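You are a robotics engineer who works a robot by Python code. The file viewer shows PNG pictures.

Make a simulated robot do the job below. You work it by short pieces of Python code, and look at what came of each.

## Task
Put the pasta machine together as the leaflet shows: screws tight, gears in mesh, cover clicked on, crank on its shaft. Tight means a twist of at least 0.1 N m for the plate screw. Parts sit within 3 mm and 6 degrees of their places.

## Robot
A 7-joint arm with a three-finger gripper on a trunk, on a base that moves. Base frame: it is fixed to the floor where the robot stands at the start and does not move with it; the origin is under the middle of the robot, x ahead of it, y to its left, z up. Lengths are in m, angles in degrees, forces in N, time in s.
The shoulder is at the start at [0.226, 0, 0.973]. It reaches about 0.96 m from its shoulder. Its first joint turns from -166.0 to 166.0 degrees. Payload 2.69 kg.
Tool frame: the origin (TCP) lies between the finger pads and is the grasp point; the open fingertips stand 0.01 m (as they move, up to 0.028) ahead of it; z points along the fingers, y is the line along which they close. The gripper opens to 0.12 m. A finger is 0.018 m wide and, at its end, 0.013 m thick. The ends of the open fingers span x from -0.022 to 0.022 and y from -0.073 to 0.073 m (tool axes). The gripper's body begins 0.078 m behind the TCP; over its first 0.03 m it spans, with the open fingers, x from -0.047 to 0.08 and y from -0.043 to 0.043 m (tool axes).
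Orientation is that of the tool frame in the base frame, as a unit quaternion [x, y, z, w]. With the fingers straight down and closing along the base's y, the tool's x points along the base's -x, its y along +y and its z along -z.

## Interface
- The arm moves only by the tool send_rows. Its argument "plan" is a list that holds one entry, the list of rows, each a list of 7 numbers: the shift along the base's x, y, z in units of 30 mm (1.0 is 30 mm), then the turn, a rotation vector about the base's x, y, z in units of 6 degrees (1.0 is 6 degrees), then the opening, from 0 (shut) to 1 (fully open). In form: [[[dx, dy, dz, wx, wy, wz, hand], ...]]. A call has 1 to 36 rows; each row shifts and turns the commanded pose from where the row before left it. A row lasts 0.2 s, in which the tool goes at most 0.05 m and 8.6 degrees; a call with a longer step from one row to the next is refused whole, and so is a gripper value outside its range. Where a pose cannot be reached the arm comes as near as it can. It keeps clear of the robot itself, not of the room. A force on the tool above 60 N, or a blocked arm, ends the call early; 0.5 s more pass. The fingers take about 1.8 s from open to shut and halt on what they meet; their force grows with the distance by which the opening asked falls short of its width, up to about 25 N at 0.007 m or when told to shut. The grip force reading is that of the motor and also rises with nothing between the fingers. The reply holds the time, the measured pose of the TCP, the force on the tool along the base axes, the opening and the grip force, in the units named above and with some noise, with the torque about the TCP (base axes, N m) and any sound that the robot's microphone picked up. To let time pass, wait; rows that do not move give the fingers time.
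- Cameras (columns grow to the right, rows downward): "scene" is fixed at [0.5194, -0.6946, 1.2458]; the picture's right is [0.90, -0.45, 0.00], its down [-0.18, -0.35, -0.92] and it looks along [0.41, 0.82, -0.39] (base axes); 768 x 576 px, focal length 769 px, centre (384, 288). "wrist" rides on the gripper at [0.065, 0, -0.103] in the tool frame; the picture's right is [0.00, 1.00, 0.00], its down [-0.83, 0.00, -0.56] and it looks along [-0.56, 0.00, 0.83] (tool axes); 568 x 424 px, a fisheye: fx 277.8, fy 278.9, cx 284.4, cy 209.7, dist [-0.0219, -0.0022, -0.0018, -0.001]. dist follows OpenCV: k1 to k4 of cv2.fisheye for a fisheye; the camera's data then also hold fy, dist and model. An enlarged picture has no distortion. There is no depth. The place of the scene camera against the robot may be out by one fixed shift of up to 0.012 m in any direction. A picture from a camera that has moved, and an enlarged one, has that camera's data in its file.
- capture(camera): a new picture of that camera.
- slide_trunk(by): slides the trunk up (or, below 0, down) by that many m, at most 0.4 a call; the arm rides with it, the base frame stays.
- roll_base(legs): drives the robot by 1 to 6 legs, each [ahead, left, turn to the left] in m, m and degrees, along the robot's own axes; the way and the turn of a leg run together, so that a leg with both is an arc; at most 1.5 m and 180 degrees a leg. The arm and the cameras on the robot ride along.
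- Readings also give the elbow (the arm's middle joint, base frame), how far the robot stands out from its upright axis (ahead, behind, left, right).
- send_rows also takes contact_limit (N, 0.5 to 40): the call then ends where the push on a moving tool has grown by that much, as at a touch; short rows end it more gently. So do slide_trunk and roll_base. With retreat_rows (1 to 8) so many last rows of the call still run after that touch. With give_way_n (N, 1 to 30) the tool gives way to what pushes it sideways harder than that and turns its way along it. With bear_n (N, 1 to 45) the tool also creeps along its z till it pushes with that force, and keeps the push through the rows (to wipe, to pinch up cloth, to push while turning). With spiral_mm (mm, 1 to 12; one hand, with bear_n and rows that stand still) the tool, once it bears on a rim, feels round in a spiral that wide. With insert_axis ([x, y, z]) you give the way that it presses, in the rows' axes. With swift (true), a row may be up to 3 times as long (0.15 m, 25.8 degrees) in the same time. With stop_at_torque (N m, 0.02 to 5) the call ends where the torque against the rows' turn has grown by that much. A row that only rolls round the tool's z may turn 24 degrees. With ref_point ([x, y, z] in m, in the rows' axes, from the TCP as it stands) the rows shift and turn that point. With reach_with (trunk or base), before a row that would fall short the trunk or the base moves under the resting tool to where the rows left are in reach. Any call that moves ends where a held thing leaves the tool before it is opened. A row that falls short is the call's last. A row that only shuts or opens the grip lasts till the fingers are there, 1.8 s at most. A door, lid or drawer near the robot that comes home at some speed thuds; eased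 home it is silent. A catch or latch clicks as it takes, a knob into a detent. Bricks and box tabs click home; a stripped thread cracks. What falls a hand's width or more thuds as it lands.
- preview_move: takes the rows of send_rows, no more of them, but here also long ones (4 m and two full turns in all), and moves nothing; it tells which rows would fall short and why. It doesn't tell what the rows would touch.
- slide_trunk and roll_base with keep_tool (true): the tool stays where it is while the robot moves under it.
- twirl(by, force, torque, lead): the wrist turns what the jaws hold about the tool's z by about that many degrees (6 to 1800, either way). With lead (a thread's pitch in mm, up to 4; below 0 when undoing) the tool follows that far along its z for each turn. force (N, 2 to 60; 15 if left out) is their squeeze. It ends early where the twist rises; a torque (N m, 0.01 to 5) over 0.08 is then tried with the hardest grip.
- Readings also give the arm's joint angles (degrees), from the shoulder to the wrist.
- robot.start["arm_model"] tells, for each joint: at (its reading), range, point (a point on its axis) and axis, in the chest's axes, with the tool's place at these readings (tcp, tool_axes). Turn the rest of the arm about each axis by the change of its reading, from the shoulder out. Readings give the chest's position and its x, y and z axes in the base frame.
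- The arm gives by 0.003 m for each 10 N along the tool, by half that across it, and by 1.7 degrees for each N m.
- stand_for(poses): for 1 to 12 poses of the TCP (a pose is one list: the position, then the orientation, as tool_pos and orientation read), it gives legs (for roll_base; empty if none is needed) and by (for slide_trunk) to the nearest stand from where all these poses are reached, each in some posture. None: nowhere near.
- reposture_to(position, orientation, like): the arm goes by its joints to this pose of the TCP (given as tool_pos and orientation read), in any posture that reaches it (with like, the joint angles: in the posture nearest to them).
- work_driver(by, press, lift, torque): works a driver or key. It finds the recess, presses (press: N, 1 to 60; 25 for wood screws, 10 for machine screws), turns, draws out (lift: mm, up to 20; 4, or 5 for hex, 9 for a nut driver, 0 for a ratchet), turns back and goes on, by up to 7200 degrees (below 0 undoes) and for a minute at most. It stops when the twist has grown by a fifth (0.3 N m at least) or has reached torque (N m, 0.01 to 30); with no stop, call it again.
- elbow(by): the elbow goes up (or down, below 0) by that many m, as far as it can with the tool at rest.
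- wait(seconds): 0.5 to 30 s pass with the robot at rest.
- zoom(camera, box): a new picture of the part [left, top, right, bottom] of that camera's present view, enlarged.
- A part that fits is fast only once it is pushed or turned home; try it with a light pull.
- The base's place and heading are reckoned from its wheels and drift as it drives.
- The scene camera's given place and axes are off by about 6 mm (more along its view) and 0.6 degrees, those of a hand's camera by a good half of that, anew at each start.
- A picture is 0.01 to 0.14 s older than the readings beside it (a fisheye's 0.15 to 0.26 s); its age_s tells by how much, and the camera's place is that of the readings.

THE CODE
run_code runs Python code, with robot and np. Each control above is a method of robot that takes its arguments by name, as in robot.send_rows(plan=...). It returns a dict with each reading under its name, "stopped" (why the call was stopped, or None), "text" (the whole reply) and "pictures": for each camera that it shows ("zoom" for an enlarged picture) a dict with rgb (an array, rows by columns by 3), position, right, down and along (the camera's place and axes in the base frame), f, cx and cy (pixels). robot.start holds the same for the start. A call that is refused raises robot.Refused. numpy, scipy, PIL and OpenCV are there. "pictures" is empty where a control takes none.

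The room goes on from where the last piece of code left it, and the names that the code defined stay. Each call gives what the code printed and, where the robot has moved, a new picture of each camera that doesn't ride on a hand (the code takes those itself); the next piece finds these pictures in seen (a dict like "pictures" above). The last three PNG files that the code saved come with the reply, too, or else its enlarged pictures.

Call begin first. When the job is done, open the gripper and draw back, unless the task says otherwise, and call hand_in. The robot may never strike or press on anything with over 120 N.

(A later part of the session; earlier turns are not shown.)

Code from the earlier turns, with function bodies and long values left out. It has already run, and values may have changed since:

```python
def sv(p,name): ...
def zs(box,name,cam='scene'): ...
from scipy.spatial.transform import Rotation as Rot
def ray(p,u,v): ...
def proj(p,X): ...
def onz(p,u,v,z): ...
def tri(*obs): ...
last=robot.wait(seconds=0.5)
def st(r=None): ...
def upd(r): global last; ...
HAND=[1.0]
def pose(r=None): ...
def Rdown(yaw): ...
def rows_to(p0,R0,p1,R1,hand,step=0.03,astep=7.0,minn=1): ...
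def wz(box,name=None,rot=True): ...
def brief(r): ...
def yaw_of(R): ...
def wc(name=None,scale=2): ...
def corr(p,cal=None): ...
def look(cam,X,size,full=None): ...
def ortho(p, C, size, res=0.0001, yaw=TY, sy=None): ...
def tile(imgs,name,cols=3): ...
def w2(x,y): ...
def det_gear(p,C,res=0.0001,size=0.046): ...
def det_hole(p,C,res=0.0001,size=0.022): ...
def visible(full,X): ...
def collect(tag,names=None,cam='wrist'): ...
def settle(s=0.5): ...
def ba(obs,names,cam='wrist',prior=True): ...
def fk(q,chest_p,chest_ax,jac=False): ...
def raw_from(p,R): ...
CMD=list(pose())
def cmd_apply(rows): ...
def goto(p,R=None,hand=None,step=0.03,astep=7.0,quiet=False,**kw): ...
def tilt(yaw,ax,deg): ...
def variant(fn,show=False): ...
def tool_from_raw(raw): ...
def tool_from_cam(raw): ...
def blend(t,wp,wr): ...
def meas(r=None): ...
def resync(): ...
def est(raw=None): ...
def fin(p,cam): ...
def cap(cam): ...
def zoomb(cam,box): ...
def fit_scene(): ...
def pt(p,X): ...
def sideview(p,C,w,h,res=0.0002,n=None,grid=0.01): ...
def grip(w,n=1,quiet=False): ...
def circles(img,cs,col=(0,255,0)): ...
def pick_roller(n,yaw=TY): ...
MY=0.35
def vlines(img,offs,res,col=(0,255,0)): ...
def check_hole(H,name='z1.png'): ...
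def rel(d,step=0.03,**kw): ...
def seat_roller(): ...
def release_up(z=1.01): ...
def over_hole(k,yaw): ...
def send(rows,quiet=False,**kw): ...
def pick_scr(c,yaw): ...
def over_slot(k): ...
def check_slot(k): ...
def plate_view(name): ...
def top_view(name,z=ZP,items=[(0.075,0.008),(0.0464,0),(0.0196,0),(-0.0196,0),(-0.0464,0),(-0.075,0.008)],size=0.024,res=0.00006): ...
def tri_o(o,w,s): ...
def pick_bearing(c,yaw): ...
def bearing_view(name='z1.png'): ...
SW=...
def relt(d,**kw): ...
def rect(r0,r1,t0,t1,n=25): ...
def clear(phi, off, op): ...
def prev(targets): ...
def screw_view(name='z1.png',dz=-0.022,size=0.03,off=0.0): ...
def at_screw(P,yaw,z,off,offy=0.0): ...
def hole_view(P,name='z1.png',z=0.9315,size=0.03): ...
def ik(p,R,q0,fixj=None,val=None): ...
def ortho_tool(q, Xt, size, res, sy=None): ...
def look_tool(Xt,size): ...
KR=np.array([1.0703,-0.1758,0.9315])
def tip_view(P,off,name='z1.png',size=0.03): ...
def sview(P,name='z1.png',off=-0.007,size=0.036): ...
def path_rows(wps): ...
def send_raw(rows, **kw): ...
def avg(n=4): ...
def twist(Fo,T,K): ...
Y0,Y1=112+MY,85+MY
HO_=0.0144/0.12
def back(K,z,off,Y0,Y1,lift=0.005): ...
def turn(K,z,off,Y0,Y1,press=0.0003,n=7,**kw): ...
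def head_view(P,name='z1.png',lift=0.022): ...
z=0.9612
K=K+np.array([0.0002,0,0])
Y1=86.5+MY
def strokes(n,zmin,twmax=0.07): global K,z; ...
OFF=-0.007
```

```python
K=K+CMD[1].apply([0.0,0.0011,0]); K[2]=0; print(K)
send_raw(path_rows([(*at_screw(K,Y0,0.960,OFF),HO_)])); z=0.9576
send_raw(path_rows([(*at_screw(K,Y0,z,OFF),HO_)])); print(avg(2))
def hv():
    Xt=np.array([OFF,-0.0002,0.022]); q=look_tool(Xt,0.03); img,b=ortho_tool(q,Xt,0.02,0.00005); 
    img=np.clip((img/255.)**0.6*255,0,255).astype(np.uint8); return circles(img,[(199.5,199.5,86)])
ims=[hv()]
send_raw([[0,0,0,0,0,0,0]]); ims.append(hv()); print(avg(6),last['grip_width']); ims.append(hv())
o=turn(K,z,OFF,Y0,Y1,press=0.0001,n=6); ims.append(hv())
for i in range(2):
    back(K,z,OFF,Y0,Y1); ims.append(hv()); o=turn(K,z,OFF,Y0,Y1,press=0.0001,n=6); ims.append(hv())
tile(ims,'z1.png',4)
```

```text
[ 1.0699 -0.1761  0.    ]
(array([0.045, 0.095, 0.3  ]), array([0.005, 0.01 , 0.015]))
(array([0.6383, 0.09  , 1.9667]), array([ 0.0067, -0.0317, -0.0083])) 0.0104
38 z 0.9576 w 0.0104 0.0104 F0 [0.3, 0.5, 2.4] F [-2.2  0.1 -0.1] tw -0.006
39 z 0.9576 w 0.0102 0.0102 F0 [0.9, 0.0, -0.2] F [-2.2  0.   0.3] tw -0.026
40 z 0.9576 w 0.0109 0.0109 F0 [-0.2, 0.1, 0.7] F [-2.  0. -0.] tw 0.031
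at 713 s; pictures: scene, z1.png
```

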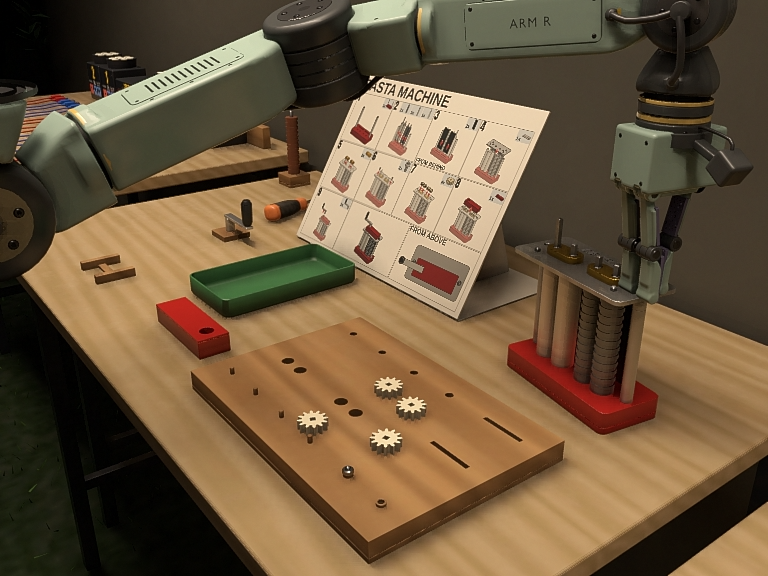

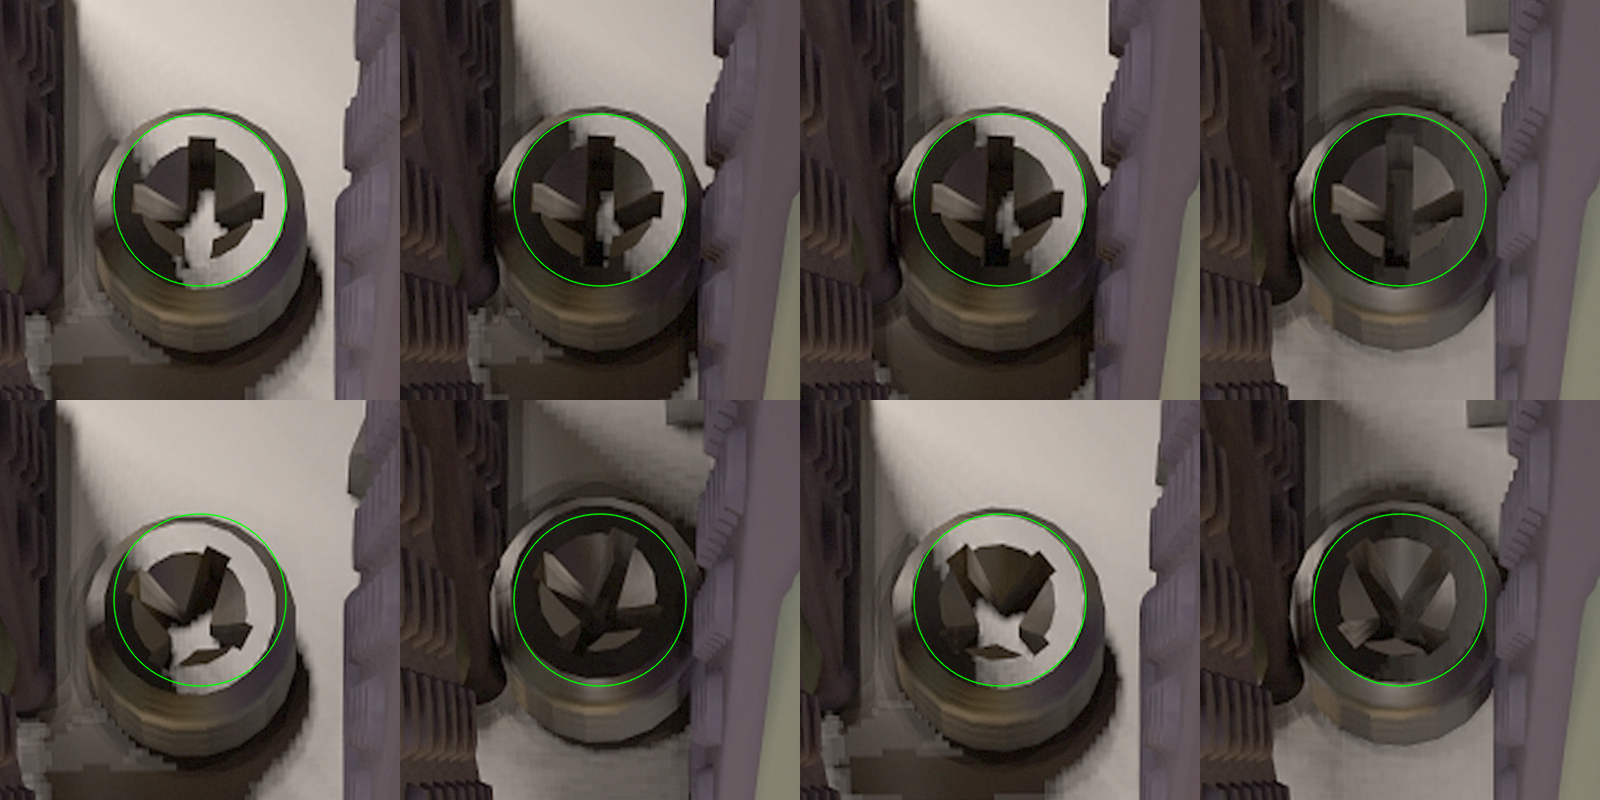

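```python
def strokes(n,zmin,twmax=0.07):
    global K,z
    for i in range(n):
        z=max(zmin,z-abs(Y0-Y1)/360*0.001)
        r=back(K,z,OFF,Y0,Y1)
        if r['stopped']: return 'stopped'
        if np.linalg.norm(r['force'])>5: print('force on the way down',r['force']); return 'touch'
        o=turn(K,z,OFF,Y0,Y1,press=0.0002,n=6)
        if o is None or o[0]['stopped']: return 'bad'
        if last['grip_width']<0.009: return 'slip'
        K[:2]+=np.clip(o[1][:2]*0.00003,-0.0001,0.0001)
        if np.linalg.norm(o[1][:2])>5.5: return 'force'
        if abs(o[2])>twmax: return 'tight'
    return 'done'
print(strokes(25,0.9572),K)
im=hv(); tile([im],'z0.png')
head_view(KR)
```

```text
41 z 0.9575 w 0.0105 0.0105 F0 [-0.8, -0.9, -0.3] F [-2.3  0.   0.3] tw -0.006
42 z 0.9575 w 0.0104 0.0104 F0 [0.6, 0.7, 1.1] F [-0.6 -0.1  2.6] tw 0.001
43 z 0.9574 w 0.0108 0.0108 F0 [-0.4, -0.3, 1.4] F [-1.  -0.2  0.2] tw -0.012
44 z 0.9573 w 0.0102 0.0102 F0 [0.5, -0.1, 0.4] F [-0.2 -0.2  2.5] tw -0.006
45 z 0.9572 w 0.0103 0.0103 F0 [0.5, -0.3, 1.6] F [-1.4  0.1  2. ] tw 0.000
46 z 0.9572 w 0.0106 0.0106 F0 [0.4, -1.2, 2.0] F [-1.7  0.1  0.4] tw -0.012
47 z 0.9572 w 0.0107 0.0107 F0 [-0.4, 0.4, 2.3] F [ 0.2 -0.7 -0. ] tw -0.033
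48 z 0.9572 w 0.0107 0.0107 F0 [-1.1, -1.9, 1.7] F [ 1.1 -2.6  0.5] tw -0.016
49 z 0.9572 w 0.0106 0.0106 F0 [-0.6, 0.5, 0.3] F [-2. -0. -0.] tw -0.014
50 z 0.9572 w 0.011 0.0104 F0 [0.7, 0.3, 0.4] F [ 0.  -0.9  2.6] tw -0.004
51 z 0.9572 w 0.0108 0.0108 F0 [0.1, -0.6, -0.3] F [-1.8  0.5  0.1] tw 0.002
52 z 0.9572 w 0.0108 0.0108 F0 [0.9, -1.1, 0.5] F [0.4 0.5 2.4] tw 0.013
53 z 0.9572 w 0.0109 0.0109 F0 [-0.5, 0.4, 0.1] F [-0.4 -0.1  2.4] tw 0.017
54 z 0.9572 w 0.0109 0.0109 F0 [1.6, 1.0, 1.7] F [0.2 1.3 0.7] tw -0.034
55 z 0.9572 w 0.0104 0.0104 F0 [1.5, -0.1, 2.0] F [1.9 2.5 2.8] tw -0.007
56 z 0.9572 w 0.0105 0.0105 F0 [0.4, -0.1, 0.1] F [-1.7 -0.   2. ] tw -0.012
57 z 0.9572 w 0.0105 0.0105 F0 [0.6, -0.6, 0.3] F [-0.2 -0.2  2.3] tw 0.023
58 z 0.9572 w 0.0108 0.0106 F0 [0.0, -0.1, 0.5] F [0.9 1.7 2.7] tw -0.034
59 z 0.9572 w 0.0108 0.0108 F0 [0.4, -2.2, -0.2] F [-0.2 -0.3  2.4] tw -0.021
60 z 0.9572 w 0.0107 0.0107 F0 [1.0, 0.0, 1.0] F [ 0.2 -0.6  3. ] tw 0.016
61 z 0.9572 w 0.011 0.011 F0 [1.3, -1.3, 1.4] F [-1.2 -0.1  2.6] tw 0.027
62 z 0.9572 w 0.0109 0.0109 F0 [2.4, -0.2, 3.2] F [-0.1 -0.4  2.3] tw 0.034
63 z 0.9572 w 0.0107 0.0107 F0 [0.7, 0.2, 0.7] F [0.9 0.  2.8] tw -0.039
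64 z 0.9572 w 0.0102 0.0102 F0 [2.1, -0.4, 2.4] F [ 0.2 -0.2  3.2] tw 0.051
65 z 0.9572 w 0.0107 0.0107 F0 [0.7, 0.3, 2.8] F [ 0.5 -0.3  2.8] tw 0.014
done [ 1.0697 -0.1761  0.    ]
at 878 s; pictures: scene, z0.png, z1.png
```

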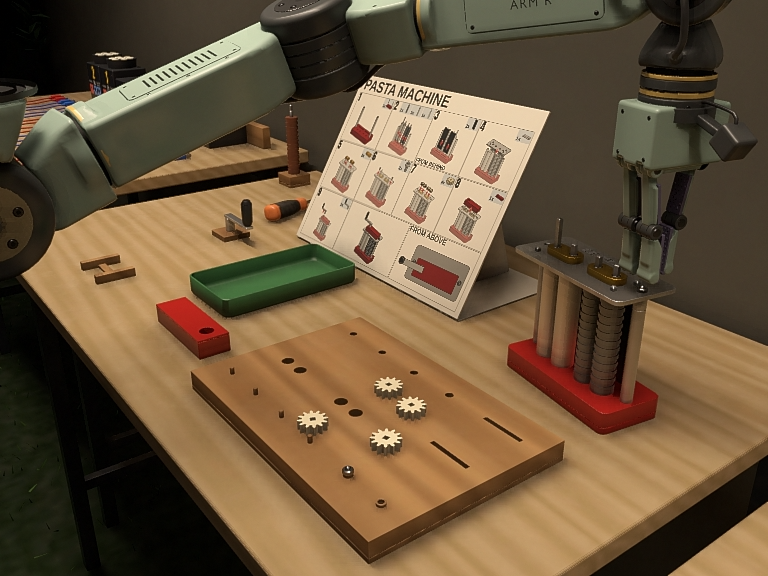

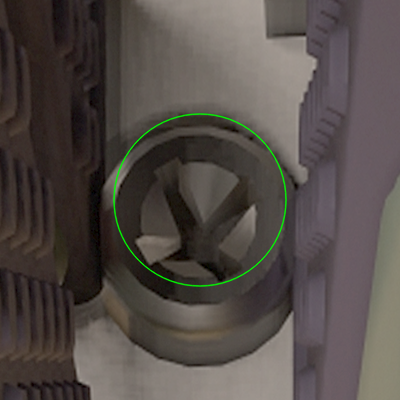

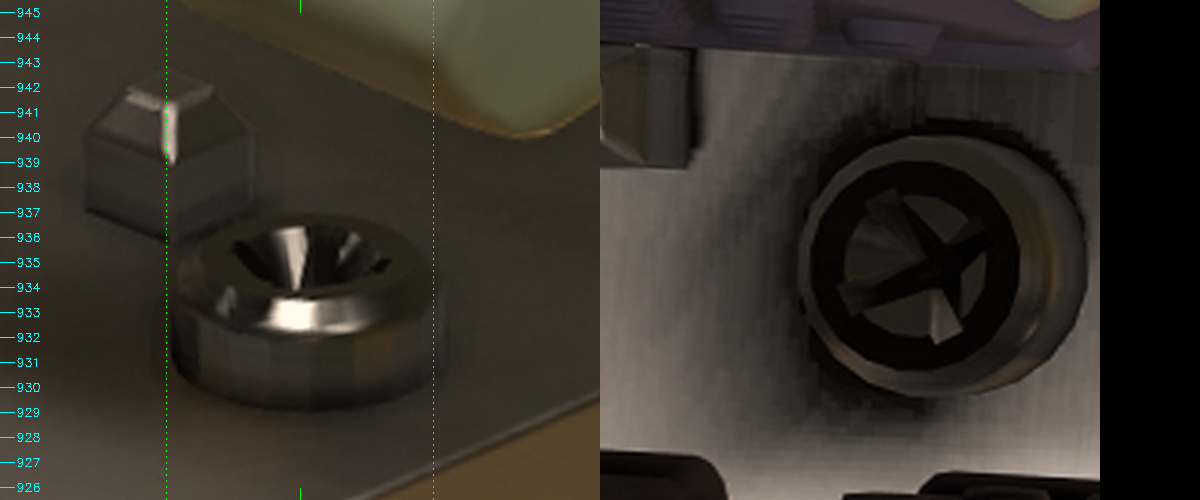

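```python
ims=[]
p,R=at_screw(K,Y1,z+0.005,OFF); send_raw(rows_to(*CMD,p,R,HO_,step=0.005))
for i in range(4):
    back(K,z,OFF,Y0,Y1); ims.append(hv()); o=turn(K,z,OFF,Y0,Y1,press=0.0002,n=6); Fo,T=avg(8); print('   ',Fo.round(2),T.round(3),twist(Fo,T,K)); ims.append(hv())
    if last['grip_width']<0.009 or o[0]['stopped'] or twist(Fo,T,K)>0.15: break
tile(ims,'z1.png',4)
```

```text
66 z 0.9572 w 0.0104 0.0104 F0 [0.7, 0.4, 3.2] F [ 1.4 -1.3  3.2] tw 0.046
    [ 1.82 -0.99  2.92] [-0.01  -0.01  -0.005] 0.008091376626487623
67 z 0.9572 w 0.0104 0.0104 F0 [-0.8, 0.2, 1.5] F [-0.8 -0.1  2.6] tw -0.000
    [-0.68 -0.33  2.86] [0.005 0.029 0.036] 0.03160617243845353
68 z 0.9572 w 0.0103 0.0103 F0 [-0.5, 0.0, -0.3] F [ 1.4 -1.   2.9] tw 0.006
    [ 1.87 -0.95  2.87] [-0.011 -0.059  0.02 ] 0.03345359535532485
69 z 0.9572 w 0.0105 0.0105 F0 [0.9, 0.2, 0.3] F [-0.3 -0.7  3.2] tw 0.038
    [-0.09 -0.41  2.82] [0.01  0.016 0.016] 0.015769441291277917
at 921 s; pictures: scene, z1.png
```

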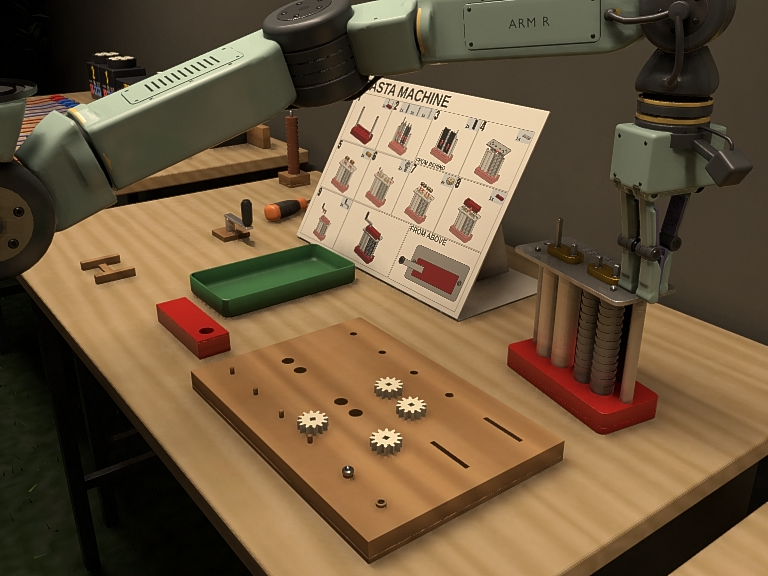

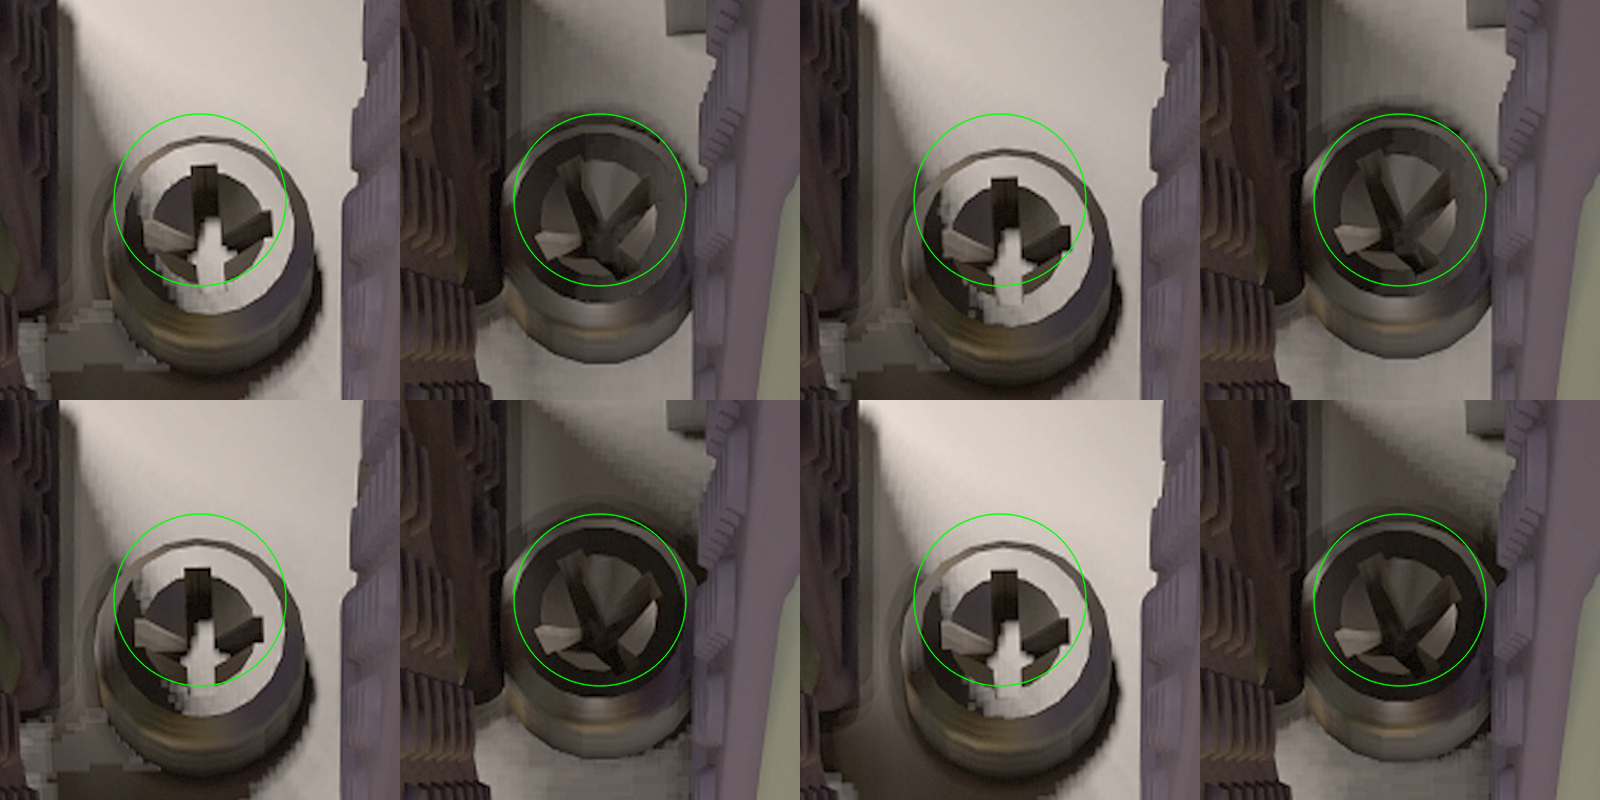

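```python
def torque_stroke(th,zz,n=12):
    back(K,zz,OFF,Y0,Y1); r=send_raw([[0,0,0,0,0,0,0]]); f0=r['force']
    wps=[(*at_screw(K,y,zz,OFF),0) for y in np.linspace(Y0,Y1,n+1)[1:]]
    p_old,R_old=CMD[0].copy(),CMD[1]
    r=upd(robot.send_rows(plan=[path_rows(wps)],stop_at_torque=th))
    if not r['stopped']: cmd_apply(path_rows(wps))
    else: resync()
    print('th',th,'F0',f0,end=' '); brief(r)
    return r
for th in (0.08,0.12,0.16):
    r=torque_stroke(th,0.9575)
    if r['stopped']: break
print(r['text'])
```

```text
th 0.08 F0 [-0.6, -0.6, 0.0] t 925.9 pos [ 1.0725 -0.1812  0.959 ] yaw 110.6 F [-0.4, 0.0, -0.4] T [0.04, -0.04, -0.01] w 0.0102 ff 25.1 | stopped in row 3: the torque grew by the amount asked; the commanded pose is now the measured one
time_s: 925.9
tool_pos: [1.0725, -0.1812, 0.959]
orientation: [0.822, -0.569, 0.0, 0.0]
force: [-0.4, 0.0, -0.4]
torque: [0.04, -0.04, -0.01]
grip_width: 0.0102
finger_force: 25.1
joint angles: [0.5, 109.8, 93.1, 64.0, -109.2, -96.0, -166.1]
elbow: [0.8427, 0.0924, 1.145]
joints allow a turn about the tool's z of: [340.0, -10.0]
trunk travel left (down, up): [-0.602, 0.011]
robot x, y, heading: [0.2842, 0.0343, 9.3]
stands out: [0.794, 0.306, 0.306, 0.435]
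chest position: [0.4032, 0.059, 1.0247]
chest axes: [[0.9863, 0.1652, 0.0], [-0.1652, 0.9863, 0.0], [0.0, 0.0, 1.0]]
stopped in row 3: the torque grew by the amount asked; the commanded pose is now the measured one
at 926 s; pictures: scene
```

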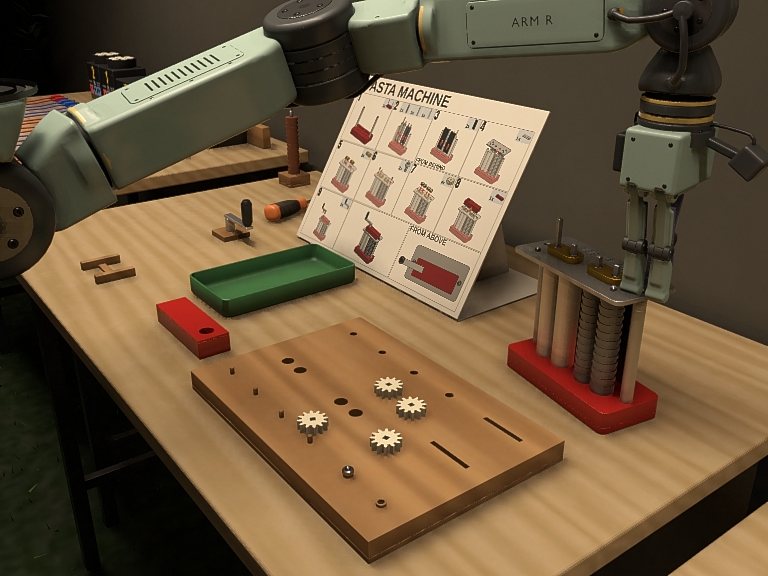

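```python
def more(th,Yend,n_per=2.0,dz=0.0):
    Kc=CMD[0]+CMD[1].apply([OFF,0,0]); y=yaw_of(CMD[1]); n=max(2,int(abs(y-Yend)/n_per))
    rows=[[0,0,0,0,0,0,0]]*0; p0=CMD[0].copy(); wps=[]
    for i,a in enumerate(np.linspace(0,Yend-y,n+1)[1:]):
        Rz=Rot.from_euler('z',a,degrees=True); wps.append((Kc+Rz.apply(p0-Kc)+[0,0,dz*min(1,(i+1)/2)],Rz*CMD[1],0))
    rows=path_rows(wps); t0=avg(2)
    r=upd(robot.send_rows(plan=[rows],stop_at_torque=th))
    if not r['stopped']: cmd_apply(rows)
    else: resync()
    print('th',th,'T0 %.3f'%t0[1][2],end=' '); brief(r); return r
for th in (0.12,0.16,0.20,0.25):
    r=more(th,Y1)
    if not r['stopped'] or 'torque' not in r['text'].split('\n')[-1]: break
tile([hv()],'z1.png')
```

```text
th 0.12 T0 0.000 t 930.2 pos [ 1.0691 -0.1818  0.9593] yaw 87.1 F [-0.6, 0.1, 0.7] T [0.02, 0.02, 0.1] w 0.0102 ff 24.9 |
at 930 s; pictures: scene, z1.png
```

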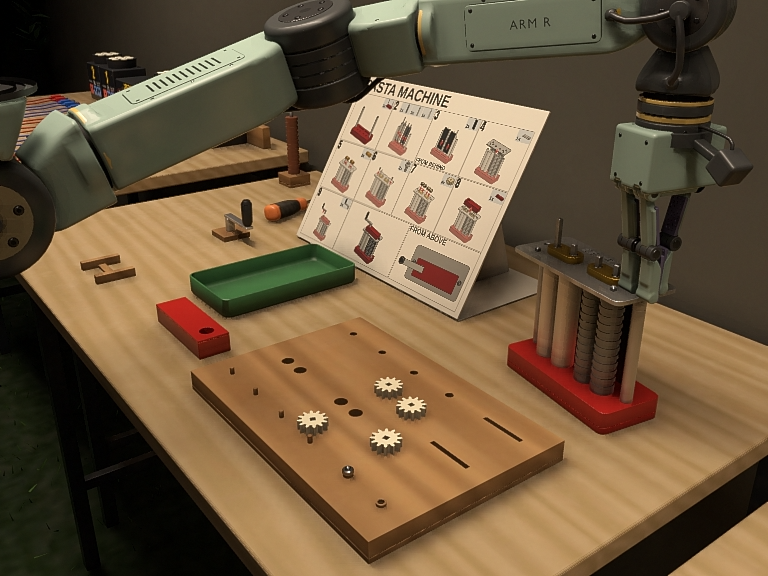

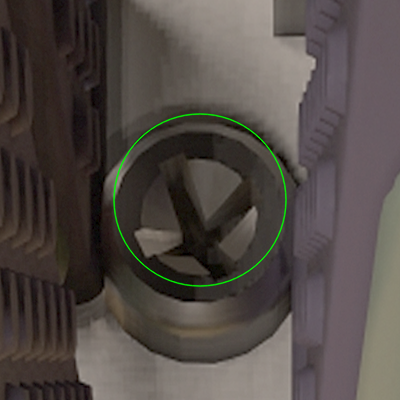

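```python
K=CMD[0]+CMD[1].apply([OFF,0,0]); z=CMD[0][2]-0.0008; print(K,z)
back(K,z,-0.0066,108+MY,Y1); print(avg(2)); im0=hv()
r=upd(robot.twirl(by=10,force=60,torque=0.2)); print(r['text']); resync(); HAND[0]=r['grip_width']/0.12
tile([im0,hv()],'z1.png')
```

```text
[ 1.0702 -0.1748  0.9571] 0.9562773231495573
(array([ 0.305, -0.38 ,  2.35 ]), array([ 0.04 , -0.035, -0.005]))
time_s: 938.1
tool_pos: [1.0725, -0.1806, 0.9591]
orientation: [0.756, -0.655, -0.001, 0.001]
force: [1.0, 0.8, 2.7]
mean force: [-0.18, 0.13, 0.9]
torque: [0.13, -0.13, 0.01]
grip_width: 0.0162
finger_force: 0.6
joint angles: [0.4, 106.6, 88.0, 64.2, -104.2, -98.9, -154.7]
elbow: [0.8499, 0.0952, 1.1284]
trunk travel left (down, up): [-0.602, 0.011]
robot x, y, heading: [0.2841, 0.0343, 9.3]
stands out: [0.794, 0.306, 0.306, 0.434]
chest position: [0.404, 0.0592, 1.0252]
chest axes: [[0.9863, 0.1652, 0.0001], [-0.1652, 0.9863, -0.0001], [-0.0001, 0.0001, 1.0]]
fingers rolled: 10.0
strokes: 1
at 938 s; pictures: scene, z1.png
```

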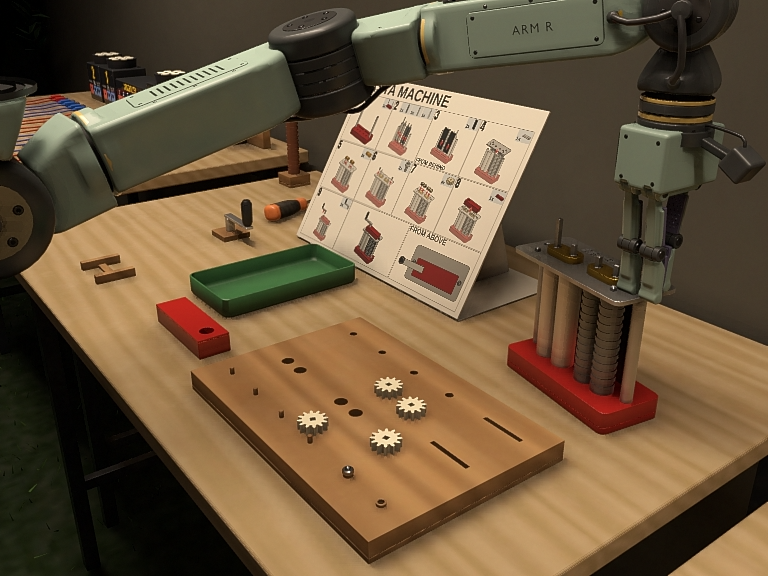

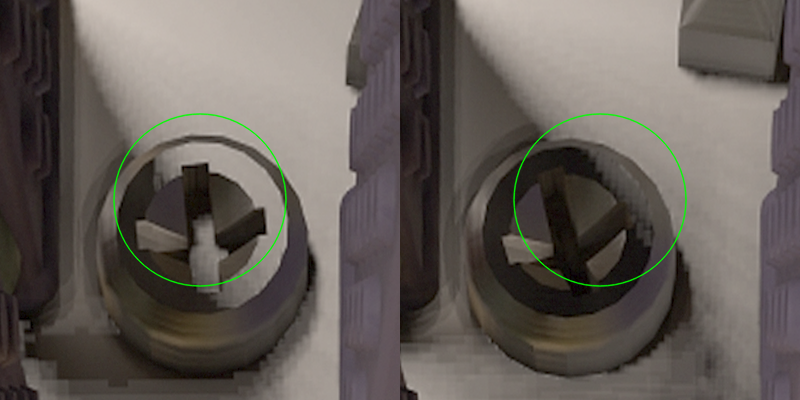

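```python
rel([0,0,0.012],step=0.003,quiet=True); rel([0,0,0.012],quiet=True)
def cross_view(P,name='z1.png',yaw=90+MY,zz=0.985,show=True):
    R=Rdown(yaw); p=np.array([P[0],P[1],zz])-R.apply([0.03,0,0])
    goto(p,R,hand=0.03/0.12,quiet=True); settle()
    C=np.array([P[0],P[1],0.9355]); q=look('wrist',C,0.025); img,b=ortho(q,C,0.016,0.000032,yaw=MY)
    img=np.clip((img/255.)**0.7*255,0,255).astype(np.uint8)
    q=look('scene',C,0.035); im2=sideview(q,C,0.024,0.02,0.00004,grid=0.001)[0]
    if show: tile([im2,img],name)
    return im2,img
XV=[cross_view(KR)]
```

```text
at 941 s; pictures: scene, z1.png
```

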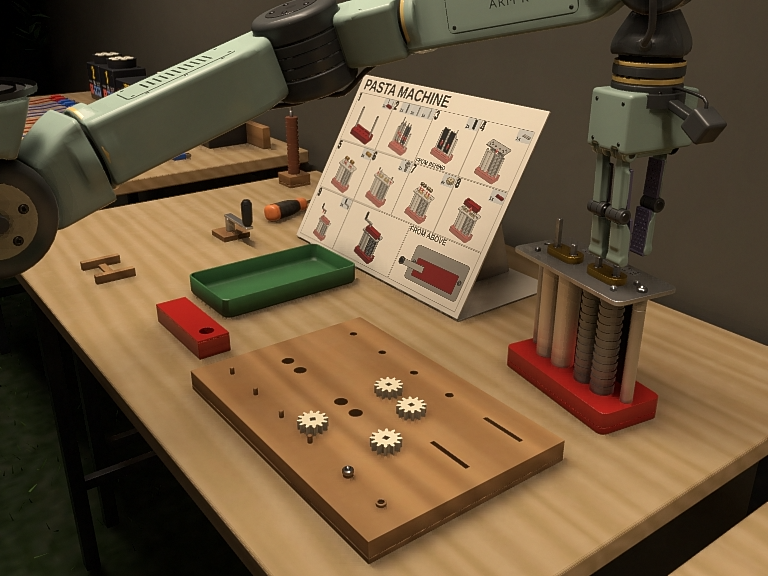

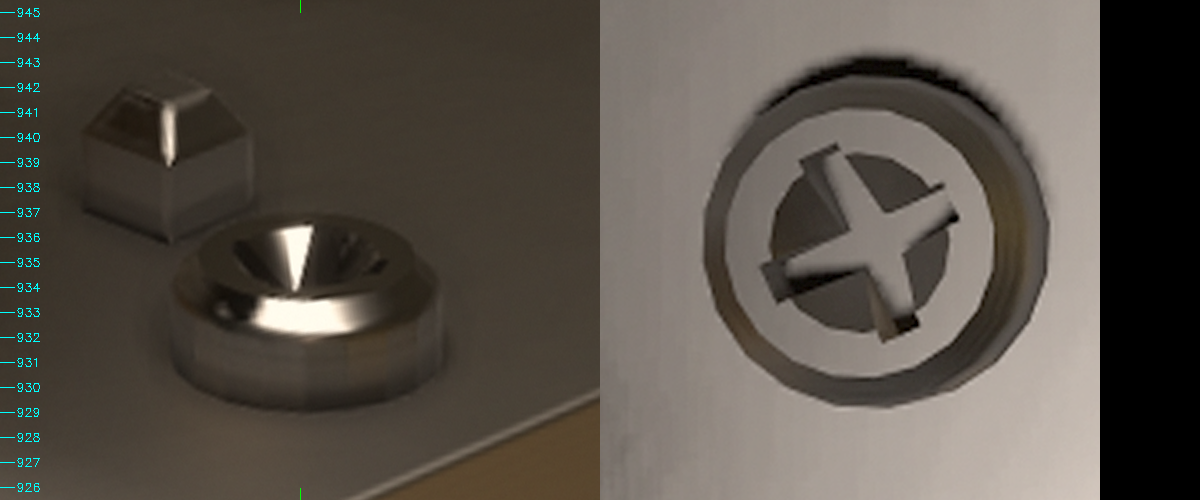

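```python
K=np.array([1.0705,-0.1761,0]); OFF=-0.0066
goto(*at_screw(K,108+MY,0.985,OFF),hand=HO_,quiet=True); settle(); goto(*at_screw(K,108+MY,0.962,OFF),step=0.003,quiet=True)
def touch(K,yaw,off,z0=0.960,fz=1.5,dz=0.0005):
    zz=z0
    while zz>0.952:
        send_raw(path_rows([(*at_screw(K,yaw,zz,off),HO_)])); Fo,T=avg(1)
        if Fo[2]>fz: print('touch at',zz,Fo); return zz
        zz-=dz
z=touch(K,108+MY,OFF); tile([hv()],'z1.png')
```

```text
touch at 0.9560000000000004 [-0.17 -0.22  1.92]
at 953 s; pictures: scene, z1.png
```

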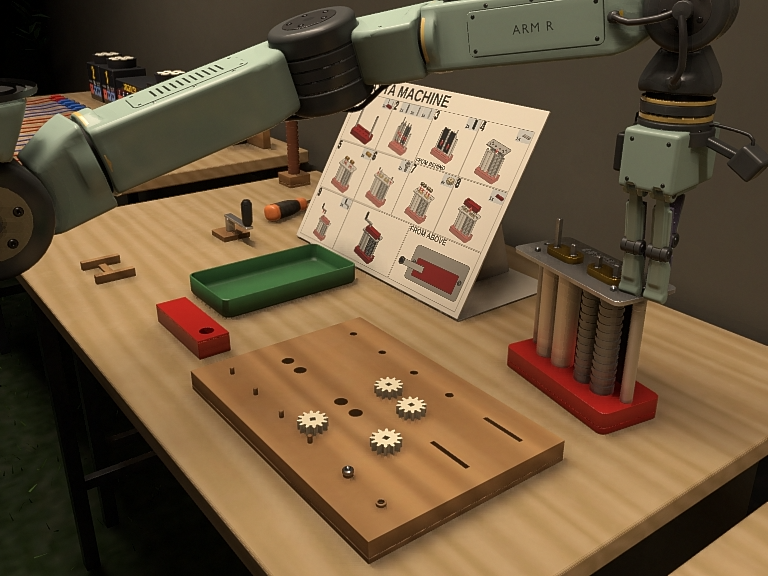

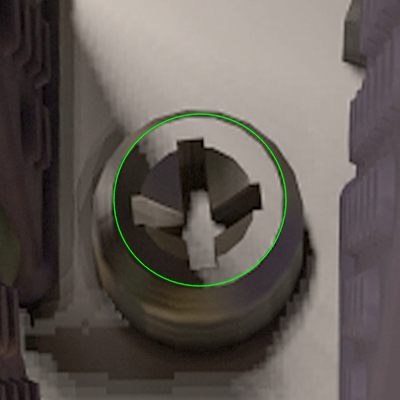

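```python
send_raw(path_rows([(*at_screw(K,108+MY,z+0.002,OFF),HO_)]))
send_raw(path_rows([(*at_screw(K,108+MY,z+0.002,-0.0062,-0.0008),HO_)]))
for dz in (0.0,-0.001,-0.002,-0.003):
    send_raw(path_rows([(*at_screw(K,108+MY,z+dz,-0.0062,-0.0008),HO_)])); Fo,T=avg(1); print(dz,Fo)
    if Fo[2]>7.5: break
im0=hv()
r=upd(robot.twirl(by=12,force=60,torque=0.2)); print(r['text']); resync(); HAND[0]=r['grip_width']/0.12
tile([im0,hv()],'z0.png')
rel([0,0,0.012],step=0.003,quiet=True); rel([0,0,0.012],quiet=True)
XV.append(cross_view(KR))
```

```text
0.0 [-0.16 -0.33  2.09]
-0.001 [-1.56  0.68  4.7 ]
-0.002 [0.34 0.18 6.53]
-0.003 [0.96 0.02 6.26]
time_s: 962.1
tool_pos: [1.0728, -0.1812, 0.9592]
orientation: [0.744, -0.668, 0.0, -0.001]
force: [0.3, 1.1, 2.7]
mean force: [-0.24, 0.46, 1.36]
torque: [0.11, 0.0, -0.04]
grip_width: 0.0163
finger_force: 0.1
joint angles: [0.8, 102.6, 81.3, 64.1, -97.7, -103.1, -153.5]
elbow: [0.8562, 0.0924, 1.1075]
trunk travel left (down, up): [-0.602, 0.011]
robot x, y, heading: [0.2841, 0.0343, 9.3]
stands out: [0.793, 0.306, 0.306, 0.435]
chest position: [0.405, 0.0587, 1.0244]
chest axes: [[0.9863, 0.1652, 0.0001], [-0.1652, 0.9863, -0.0001], [-0.0001, 0.0001, 1.0]]
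fingers rolled: 12.0
strokes: 1
at 965 s; pictures: scene, z0.png, z1.png
```

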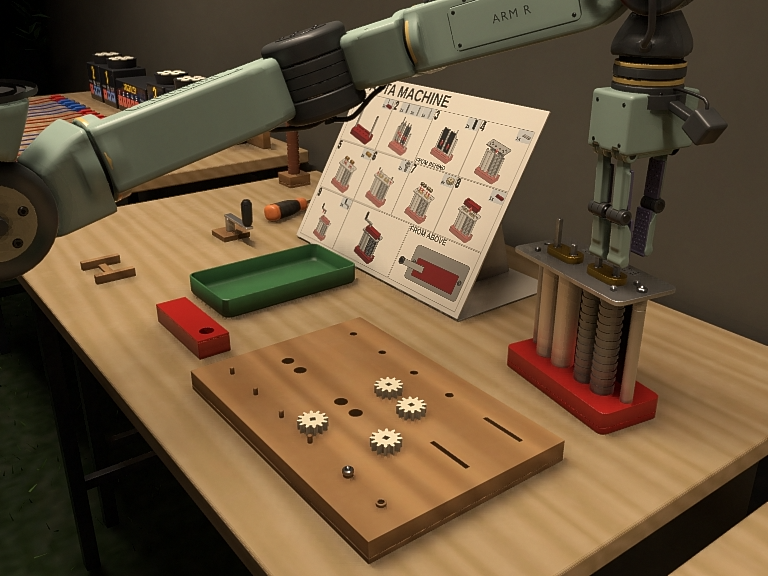

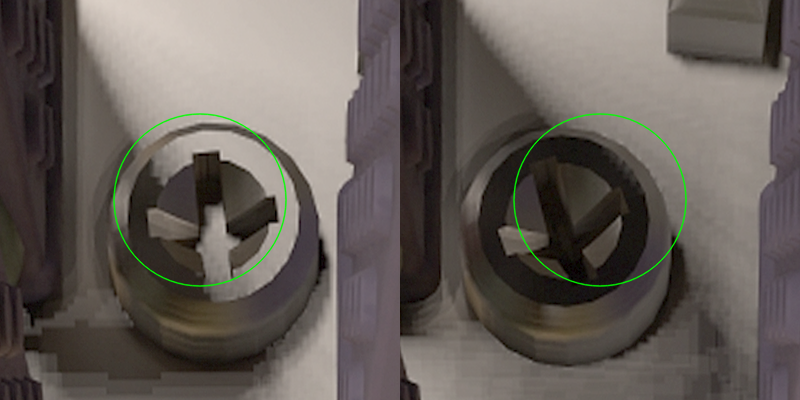

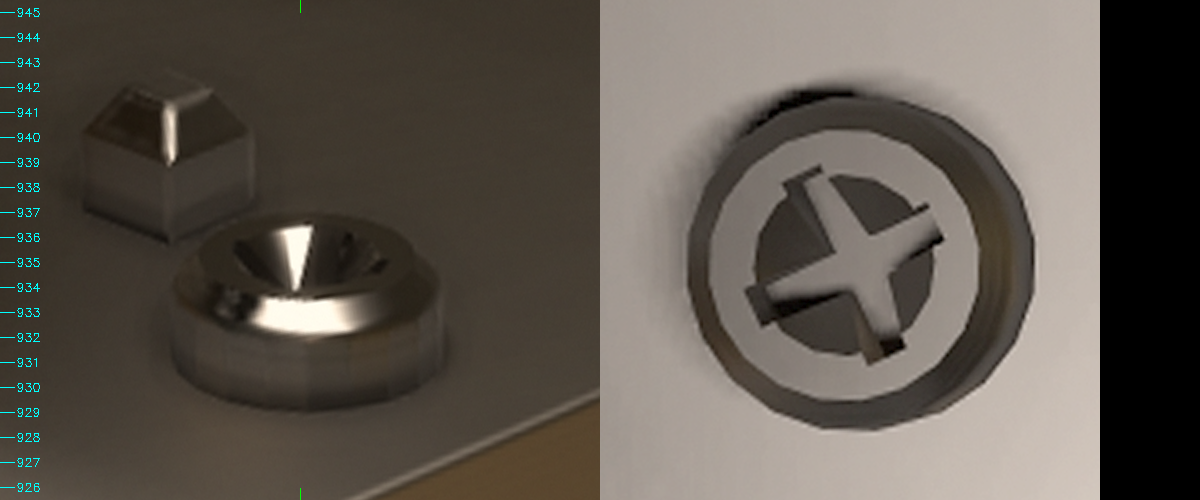

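```python
goto([1.05,-0.17,1.02],80,quiet=True); goto([0.92,-0.18,1.02],0,quiet=True); goto([0.79,-0.17,0.94],-70,hand=0.018/0.12,quiet=True)
OFF=0.007
goto(*at_screw(SW['k1'],-114,0.88,OFF),quiet=True); goto(*at_screw(SW['k1'],-114,0.85,OFF),quiet=True); goto(*at_screw(SW['k1'],-114,0.8345,OFF),step=0.003,contact_limit=3); settle()
def sview2(name='z1.png',size=0.03):
    Xt=np.array([OFF,-0.0002,0.022]); q=look_tool(Xt,size*1.3); img,b=ortho_tool(q,Xt,size,size/600); img=circles(img,[(299.5,299.5,0.0043/size*600)])
    p_,R_=est(); C=p_+R_.apply(Xt+[0,0,0.005]); q=look('scene',C,size*1.4); im2=sideview(q,C,size,size,size/600,grid=0.002)[0]
    tile([img,im2],name)
sview2()
```

```text
t 975.5 pos [ 0.7579 -0.1663  0.8361] yaw -113.8 F [0.4, 0.7, 0.9] T [0.02, 0.0, 0.0] w 0.0173 ff 0.0 |
at 976 s; pictures: scene, z1.png
```

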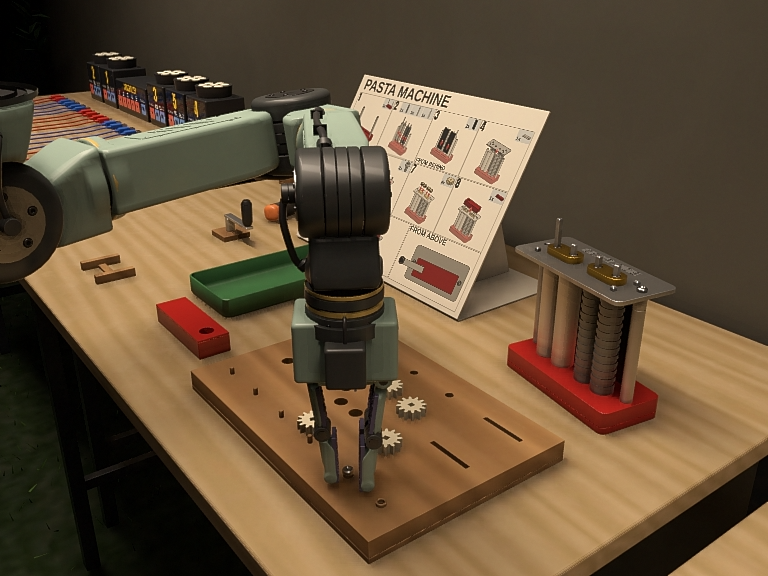

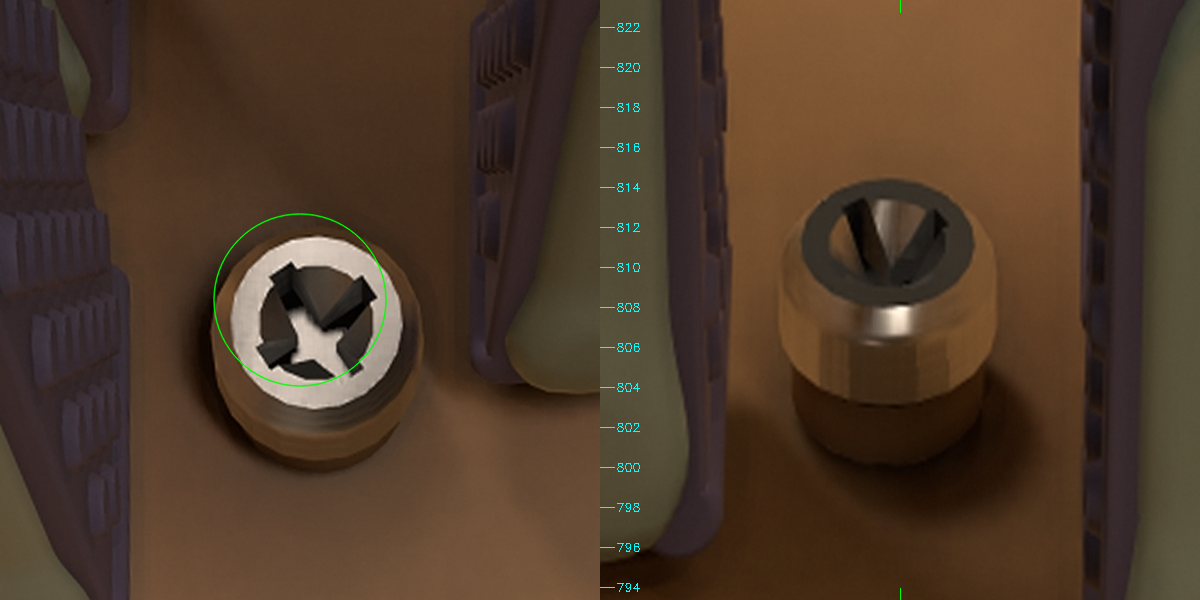

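```python
relt([0.0,-0.0008,0.0025],step=0.001,quiet=True); settle(); sview2('z0.png')
grip(0.0135,2,quiet=True); grip(0.0,1); 
rel([0,0,0.008],step=0.002); rel([0,0,0.027],step=0.005); brief(settle()); sview2()
```

```text
t 979.0 pos [ 0.7563 -0.1654  0.833 ] yaw -113.8 F [0.4, 0.0, 0.4] T [0.0, 0.01, -0.04] w 0.0108 ff 25.4 | mean force: [-0.27, 0.34, 0.15]
t 980.4 pos [ 0.7554 -0.1659  0.8418] yaw -113.8 F [0.8, 0.1, -0.4] T [-0.01, 0.01, 0.01] w 0.0108 ff 25.3 | 
t 981.9 pos [ 0.7557 -0.1656  0.867 ] yaw -113.8 F [0.5, 0.3, 1.1] T [-0.03, 0.01, 0.01] w 0.0108 ff 25.1 | 
t 982.4 pos [ 0.7556 -0.1655  0.8668] yaw -113.8 F [-0.3, 0.2, -0.8] T [0.03, 0.0, 0.0] w 0.0108 ff 24.7 | mean force: [0.15, -0.26, 0.21]
at 982 s; pictures: scene, z0.png, z1.png
```

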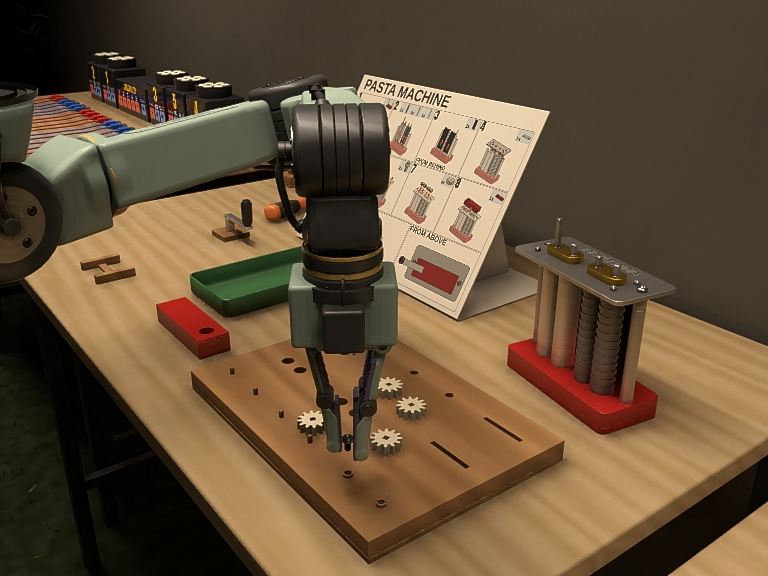

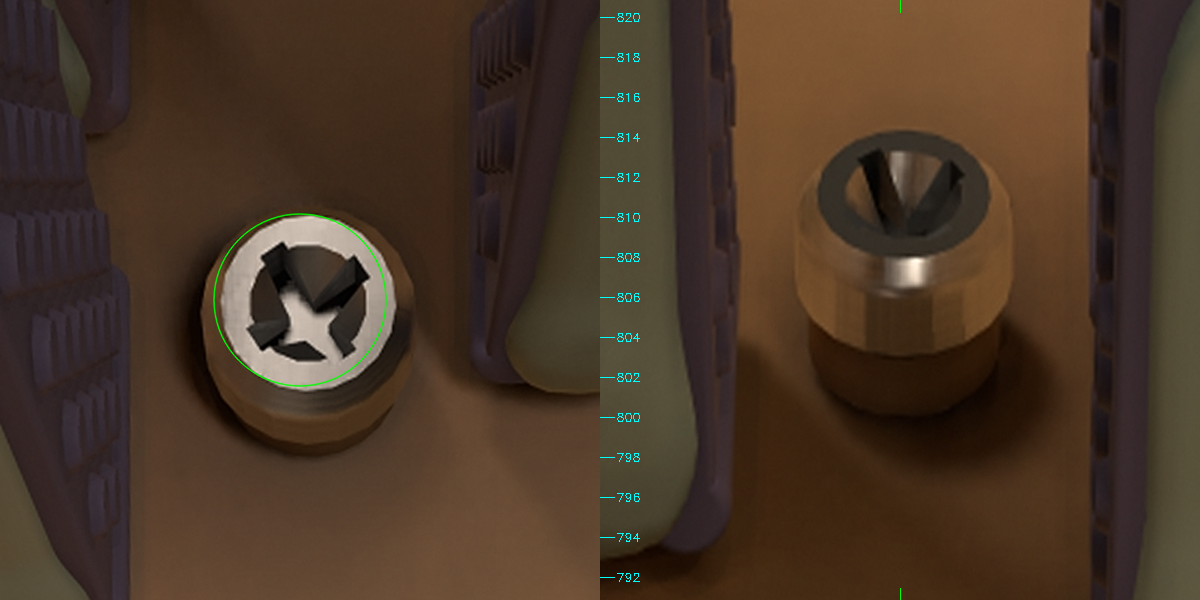

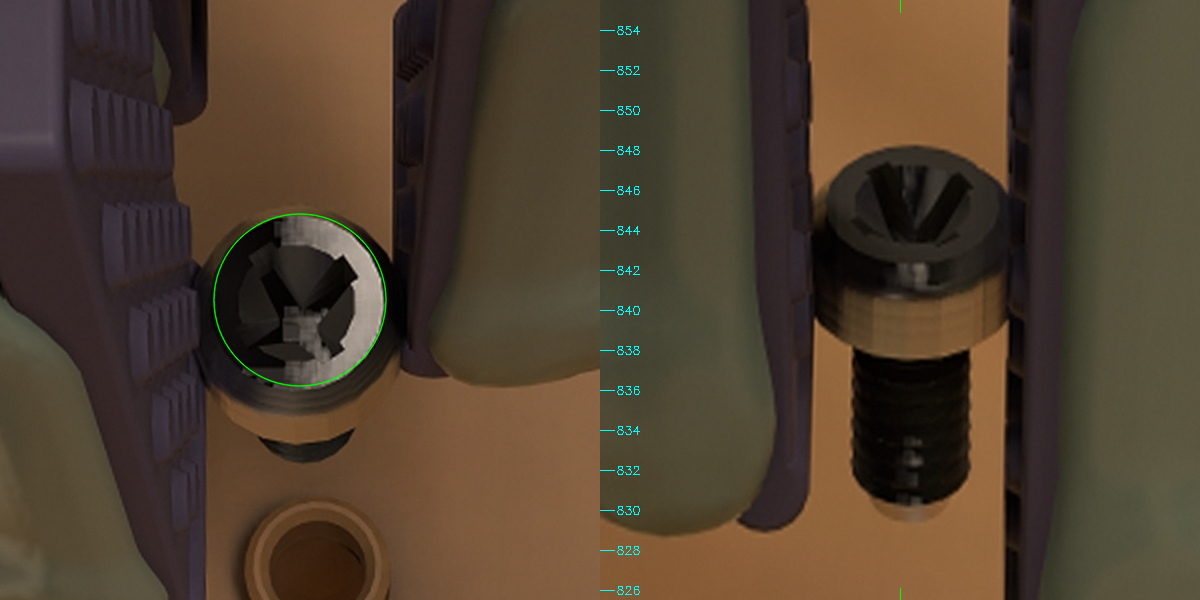

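```python
KL=np.array([1.0694,-0.0257,0.9315]); OFF=0.0071; Y0,Y1=92+MY,60+MY
goto([0.80,-0.13,0.96],-60,quiet=True); goto([0.92,-0.06,1.02],0,quiet=True); goto([1.02,-0.02,1.02],70,quiet=True)
goto(*at_screw(KL,Y0,1.02,OFF),quiet=True); goto(*at_screw(KL,Y0,0.99,OFF),step=0.008,quiet=True); goto(*at_screw(KL,Y0,0.9715,OFF),step=0.003,contact_limit=3); brief(settle()); print(est()[0],CMD[0],last['joint angles'])
tip_view(KL,OFF)
```

```text
t 993.4 pos [ 1.0701 -0.0193  0.9746] yaw 92.4 F [0.3, 0.0, 0.2] T [0.0, 0.0, -0.02] w 0.0108 ff 24.2 | 
t 993.9 pos [ 1.0701 -0.0193  0.9743] yaw 92.4 F [-0.6, -0.3, -0.1] T [0.05, -0.01, -0.01] w 0.0108 ff 25.1 | mean force: [-0.16, -0.12, 0.12]
[ 1.0694 -0.0188  0.9718] [ 1.0692 -0.0186  0.9716] [-22.4, 111.7, 88.4, 77.9, -111.2, -96.1, -139.8]
dz 0.0403048647625337
at 994 s; pictures: scene, z1.png
```

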